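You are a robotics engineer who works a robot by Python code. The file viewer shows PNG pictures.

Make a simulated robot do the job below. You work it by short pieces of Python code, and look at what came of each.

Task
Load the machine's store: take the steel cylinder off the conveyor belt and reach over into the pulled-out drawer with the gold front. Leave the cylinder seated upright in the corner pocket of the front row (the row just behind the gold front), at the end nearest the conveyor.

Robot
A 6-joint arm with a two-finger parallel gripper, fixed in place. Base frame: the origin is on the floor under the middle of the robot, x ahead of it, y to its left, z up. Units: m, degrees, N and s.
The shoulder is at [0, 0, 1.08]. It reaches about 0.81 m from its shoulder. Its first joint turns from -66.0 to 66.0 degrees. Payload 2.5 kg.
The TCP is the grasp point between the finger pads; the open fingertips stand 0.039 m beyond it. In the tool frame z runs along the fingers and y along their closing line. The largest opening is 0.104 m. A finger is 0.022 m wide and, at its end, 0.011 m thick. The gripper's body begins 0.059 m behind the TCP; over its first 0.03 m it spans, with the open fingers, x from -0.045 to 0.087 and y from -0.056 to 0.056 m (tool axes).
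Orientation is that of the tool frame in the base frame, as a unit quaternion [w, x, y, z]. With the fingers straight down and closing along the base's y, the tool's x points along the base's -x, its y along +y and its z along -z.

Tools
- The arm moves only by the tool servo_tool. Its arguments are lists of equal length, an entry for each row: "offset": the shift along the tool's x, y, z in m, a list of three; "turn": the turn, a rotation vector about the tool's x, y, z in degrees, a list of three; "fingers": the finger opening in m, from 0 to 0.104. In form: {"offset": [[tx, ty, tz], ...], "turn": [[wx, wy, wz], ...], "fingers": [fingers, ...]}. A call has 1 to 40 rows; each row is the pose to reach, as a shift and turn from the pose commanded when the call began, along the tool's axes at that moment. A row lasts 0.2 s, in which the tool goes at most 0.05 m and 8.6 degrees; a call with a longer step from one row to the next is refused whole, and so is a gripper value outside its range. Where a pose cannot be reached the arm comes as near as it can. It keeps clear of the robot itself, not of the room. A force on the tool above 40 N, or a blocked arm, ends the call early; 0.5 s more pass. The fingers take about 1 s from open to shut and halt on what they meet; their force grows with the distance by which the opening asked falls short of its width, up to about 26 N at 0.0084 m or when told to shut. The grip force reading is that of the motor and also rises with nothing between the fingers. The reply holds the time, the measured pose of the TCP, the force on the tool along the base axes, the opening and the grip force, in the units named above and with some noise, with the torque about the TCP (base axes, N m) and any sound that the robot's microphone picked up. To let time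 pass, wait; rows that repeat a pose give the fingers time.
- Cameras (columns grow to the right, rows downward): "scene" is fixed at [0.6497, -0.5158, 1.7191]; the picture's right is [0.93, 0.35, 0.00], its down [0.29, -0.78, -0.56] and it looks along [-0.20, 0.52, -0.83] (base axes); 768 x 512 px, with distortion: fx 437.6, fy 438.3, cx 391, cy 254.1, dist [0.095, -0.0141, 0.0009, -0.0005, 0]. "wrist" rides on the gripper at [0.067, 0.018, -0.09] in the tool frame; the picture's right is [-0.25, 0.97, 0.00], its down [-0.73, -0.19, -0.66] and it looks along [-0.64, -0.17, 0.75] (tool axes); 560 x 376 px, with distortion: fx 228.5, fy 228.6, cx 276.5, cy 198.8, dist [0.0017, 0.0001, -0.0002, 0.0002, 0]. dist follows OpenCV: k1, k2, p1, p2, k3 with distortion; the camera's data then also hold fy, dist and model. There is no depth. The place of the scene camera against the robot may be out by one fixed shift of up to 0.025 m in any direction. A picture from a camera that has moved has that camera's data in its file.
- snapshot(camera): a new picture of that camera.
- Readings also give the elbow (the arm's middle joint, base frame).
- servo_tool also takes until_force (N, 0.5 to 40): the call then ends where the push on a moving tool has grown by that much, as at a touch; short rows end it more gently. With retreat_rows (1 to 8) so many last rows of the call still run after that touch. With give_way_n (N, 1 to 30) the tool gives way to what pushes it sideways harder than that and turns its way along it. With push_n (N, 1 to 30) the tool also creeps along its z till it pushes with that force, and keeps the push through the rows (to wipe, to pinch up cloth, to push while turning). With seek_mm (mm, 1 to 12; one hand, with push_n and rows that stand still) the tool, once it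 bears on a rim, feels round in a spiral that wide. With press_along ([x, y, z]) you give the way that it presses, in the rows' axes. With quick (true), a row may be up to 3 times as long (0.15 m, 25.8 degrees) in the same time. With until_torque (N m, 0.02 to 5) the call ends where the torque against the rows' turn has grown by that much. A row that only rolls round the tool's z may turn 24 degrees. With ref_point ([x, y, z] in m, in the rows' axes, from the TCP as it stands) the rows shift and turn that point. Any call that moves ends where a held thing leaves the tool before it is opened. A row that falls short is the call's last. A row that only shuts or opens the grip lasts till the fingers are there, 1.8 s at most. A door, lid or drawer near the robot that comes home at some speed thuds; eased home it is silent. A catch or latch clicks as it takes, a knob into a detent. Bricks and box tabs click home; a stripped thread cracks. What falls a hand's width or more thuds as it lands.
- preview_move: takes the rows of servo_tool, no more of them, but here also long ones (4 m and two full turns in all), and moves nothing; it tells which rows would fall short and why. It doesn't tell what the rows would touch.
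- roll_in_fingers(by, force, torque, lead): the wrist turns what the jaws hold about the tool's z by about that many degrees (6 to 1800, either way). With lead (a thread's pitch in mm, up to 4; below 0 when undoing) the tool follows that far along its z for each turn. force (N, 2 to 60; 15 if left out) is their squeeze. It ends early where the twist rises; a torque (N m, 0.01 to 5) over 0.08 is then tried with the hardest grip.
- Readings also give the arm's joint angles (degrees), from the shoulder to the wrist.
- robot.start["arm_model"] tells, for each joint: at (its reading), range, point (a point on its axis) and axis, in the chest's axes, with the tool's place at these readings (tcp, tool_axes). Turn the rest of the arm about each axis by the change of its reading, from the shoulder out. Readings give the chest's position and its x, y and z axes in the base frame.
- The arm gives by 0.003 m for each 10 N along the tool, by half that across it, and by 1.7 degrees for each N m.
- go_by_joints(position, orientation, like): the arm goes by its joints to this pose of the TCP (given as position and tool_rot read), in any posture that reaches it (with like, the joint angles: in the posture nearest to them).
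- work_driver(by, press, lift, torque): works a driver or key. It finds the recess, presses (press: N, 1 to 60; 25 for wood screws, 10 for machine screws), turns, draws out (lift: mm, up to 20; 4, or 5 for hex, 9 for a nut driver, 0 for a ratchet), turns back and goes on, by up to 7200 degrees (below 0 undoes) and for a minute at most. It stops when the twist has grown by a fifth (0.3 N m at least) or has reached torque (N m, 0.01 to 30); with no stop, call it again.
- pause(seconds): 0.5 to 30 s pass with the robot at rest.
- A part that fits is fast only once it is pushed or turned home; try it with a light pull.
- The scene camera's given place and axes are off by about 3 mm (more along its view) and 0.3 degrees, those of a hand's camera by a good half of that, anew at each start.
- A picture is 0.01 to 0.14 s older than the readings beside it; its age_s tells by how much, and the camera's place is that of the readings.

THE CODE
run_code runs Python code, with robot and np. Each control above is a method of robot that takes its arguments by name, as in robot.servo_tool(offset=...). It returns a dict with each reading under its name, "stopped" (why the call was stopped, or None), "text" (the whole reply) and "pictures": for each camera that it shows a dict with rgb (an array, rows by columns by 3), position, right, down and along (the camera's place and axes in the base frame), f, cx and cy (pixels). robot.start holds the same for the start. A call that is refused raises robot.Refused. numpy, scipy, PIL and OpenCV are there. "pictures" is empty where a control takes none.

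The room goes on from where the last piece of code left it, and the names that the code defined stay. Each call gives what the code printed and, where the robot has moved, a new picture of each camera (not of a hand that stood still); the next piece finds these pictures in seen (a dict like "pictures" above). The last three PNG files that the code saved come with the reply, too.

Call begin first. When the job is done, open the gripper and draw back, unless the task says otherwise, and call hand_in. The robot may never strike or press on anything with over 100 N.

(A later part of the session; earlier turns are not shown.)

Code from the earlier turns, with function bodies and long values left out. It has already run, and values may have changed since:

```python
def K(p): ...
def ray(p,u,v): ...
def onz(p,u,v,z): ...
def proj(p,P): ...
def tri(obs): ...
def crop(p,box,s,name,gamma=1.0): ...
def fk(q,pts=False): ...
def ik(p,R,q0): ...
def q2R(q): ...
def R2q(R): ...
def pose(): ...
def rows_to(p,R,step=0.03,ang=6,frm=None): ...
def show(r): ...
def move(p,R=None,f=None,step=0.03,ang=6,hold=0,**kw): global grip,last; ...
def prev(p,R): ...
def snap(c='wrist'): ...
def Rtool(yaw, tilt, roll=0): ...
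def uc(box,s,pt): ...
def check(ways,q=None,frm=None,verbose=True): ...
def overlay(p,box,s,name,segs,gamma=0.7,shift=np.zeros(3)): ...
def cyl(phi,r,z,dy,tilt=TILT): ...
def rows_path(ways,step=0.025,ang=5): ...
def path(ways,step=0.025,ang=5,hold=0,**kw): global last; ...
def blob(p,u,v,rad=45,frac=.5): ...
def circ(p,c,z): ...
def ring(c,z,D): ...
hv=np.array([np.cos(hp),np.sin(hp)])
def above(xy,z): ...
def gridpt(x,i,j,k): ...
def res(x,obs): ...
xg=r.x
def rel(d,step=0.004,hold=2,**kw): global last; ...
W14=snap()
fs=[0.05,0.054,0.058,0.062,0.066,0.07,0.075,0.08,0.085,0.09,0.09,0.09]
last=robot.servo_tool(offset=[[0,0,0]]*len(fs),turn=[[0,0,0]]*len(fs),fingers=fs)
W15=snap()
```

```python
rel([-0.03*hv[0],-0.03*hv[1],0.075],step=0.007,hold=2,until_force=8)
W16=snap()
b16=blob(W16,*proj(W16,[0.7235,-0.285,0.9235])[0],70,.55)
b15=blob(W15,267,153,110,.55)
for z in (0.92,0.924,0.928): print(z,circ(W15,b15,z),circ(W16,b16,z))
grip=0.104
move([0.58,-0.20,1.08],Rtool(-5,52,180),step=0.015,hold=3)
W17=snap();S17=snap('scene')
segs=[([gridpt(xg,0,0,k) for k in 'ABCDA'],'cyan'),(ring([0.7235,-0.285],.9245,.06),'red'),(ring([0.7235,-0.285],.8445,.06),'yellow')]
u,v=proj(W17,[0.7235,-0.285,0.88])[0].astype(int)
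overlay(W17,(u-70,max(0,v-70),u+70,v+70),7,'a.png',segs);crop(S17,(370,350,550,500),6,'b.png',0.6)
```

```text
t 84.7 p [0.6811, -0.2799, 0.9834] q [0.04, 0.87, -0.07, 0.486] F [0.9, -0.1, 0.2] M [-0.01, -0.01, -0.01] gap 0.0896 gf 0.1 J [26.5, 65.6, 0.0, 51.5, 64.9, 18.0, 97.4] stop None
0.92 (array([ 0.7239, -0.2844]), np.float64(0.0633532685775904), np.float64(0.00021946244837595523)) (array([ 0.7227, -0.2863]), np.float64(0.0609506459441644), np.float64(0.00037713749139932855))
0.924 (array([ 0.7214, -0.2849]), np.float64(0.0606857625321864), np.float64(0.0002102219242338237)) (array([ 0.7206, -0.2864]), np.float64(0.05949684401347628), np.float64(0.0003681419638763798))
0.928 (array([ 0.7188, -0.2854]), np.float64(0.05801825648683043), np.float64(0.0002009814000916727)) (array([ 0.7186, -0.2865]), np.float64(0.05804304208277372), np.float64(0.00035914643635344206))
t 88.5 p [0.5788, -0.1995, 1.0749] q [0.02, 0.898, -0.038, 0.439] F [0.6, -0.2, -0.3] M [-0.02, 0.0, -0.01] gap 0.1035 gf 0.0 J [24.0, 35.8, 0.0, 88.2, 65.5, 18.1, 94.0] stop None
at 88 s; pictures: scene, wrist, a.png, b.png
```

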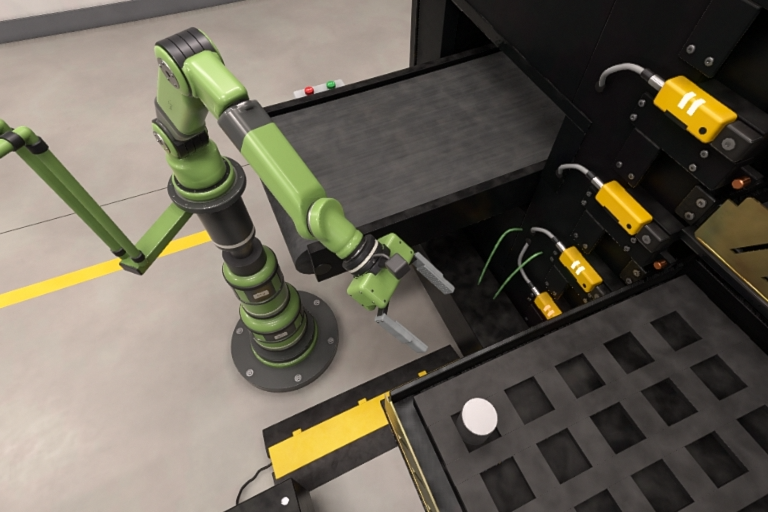

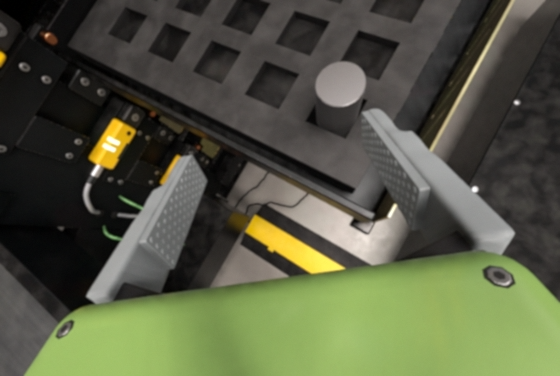

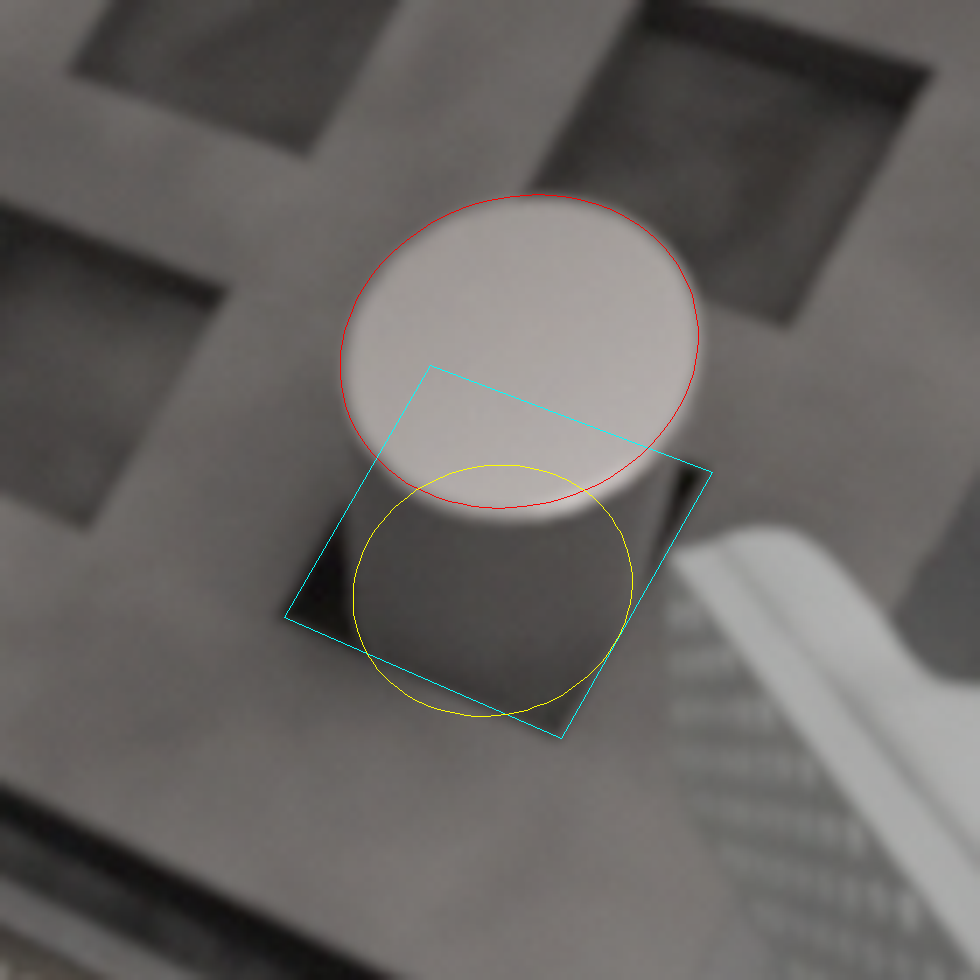

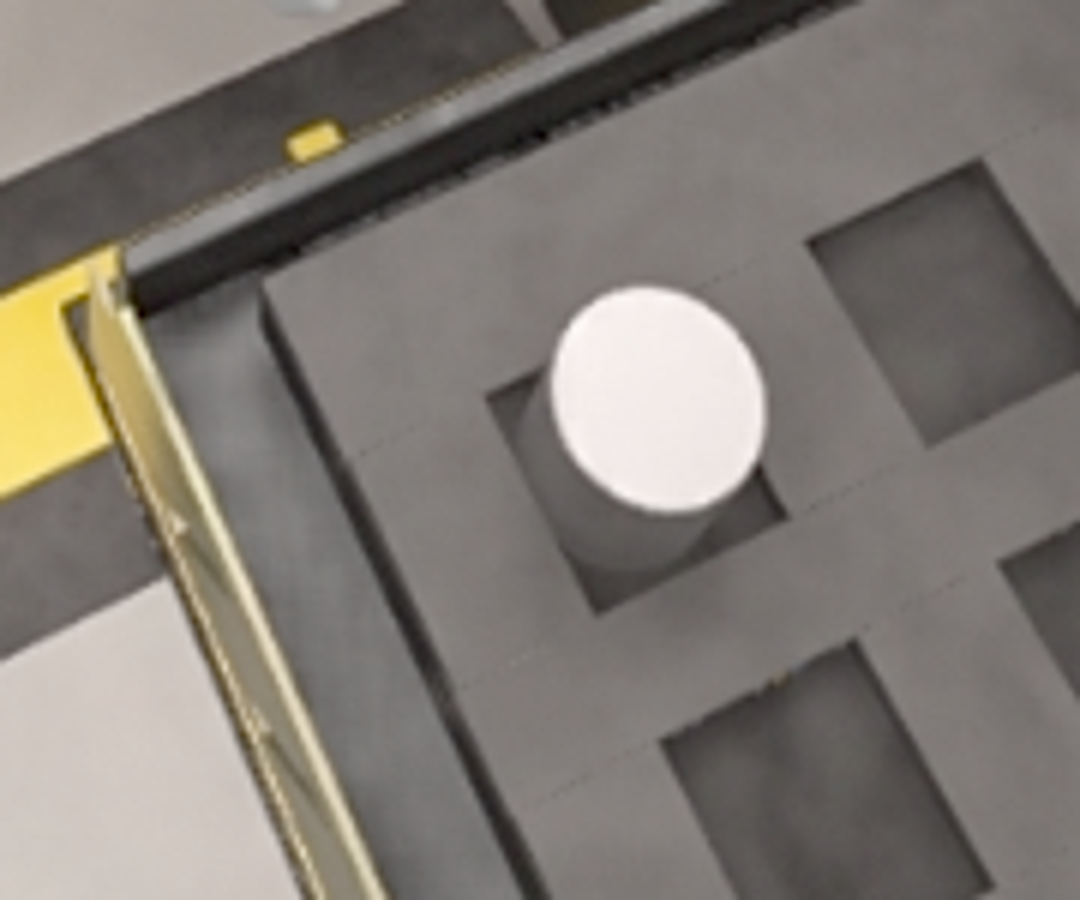

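Request:
hand_in()

```text
Handed in.
```

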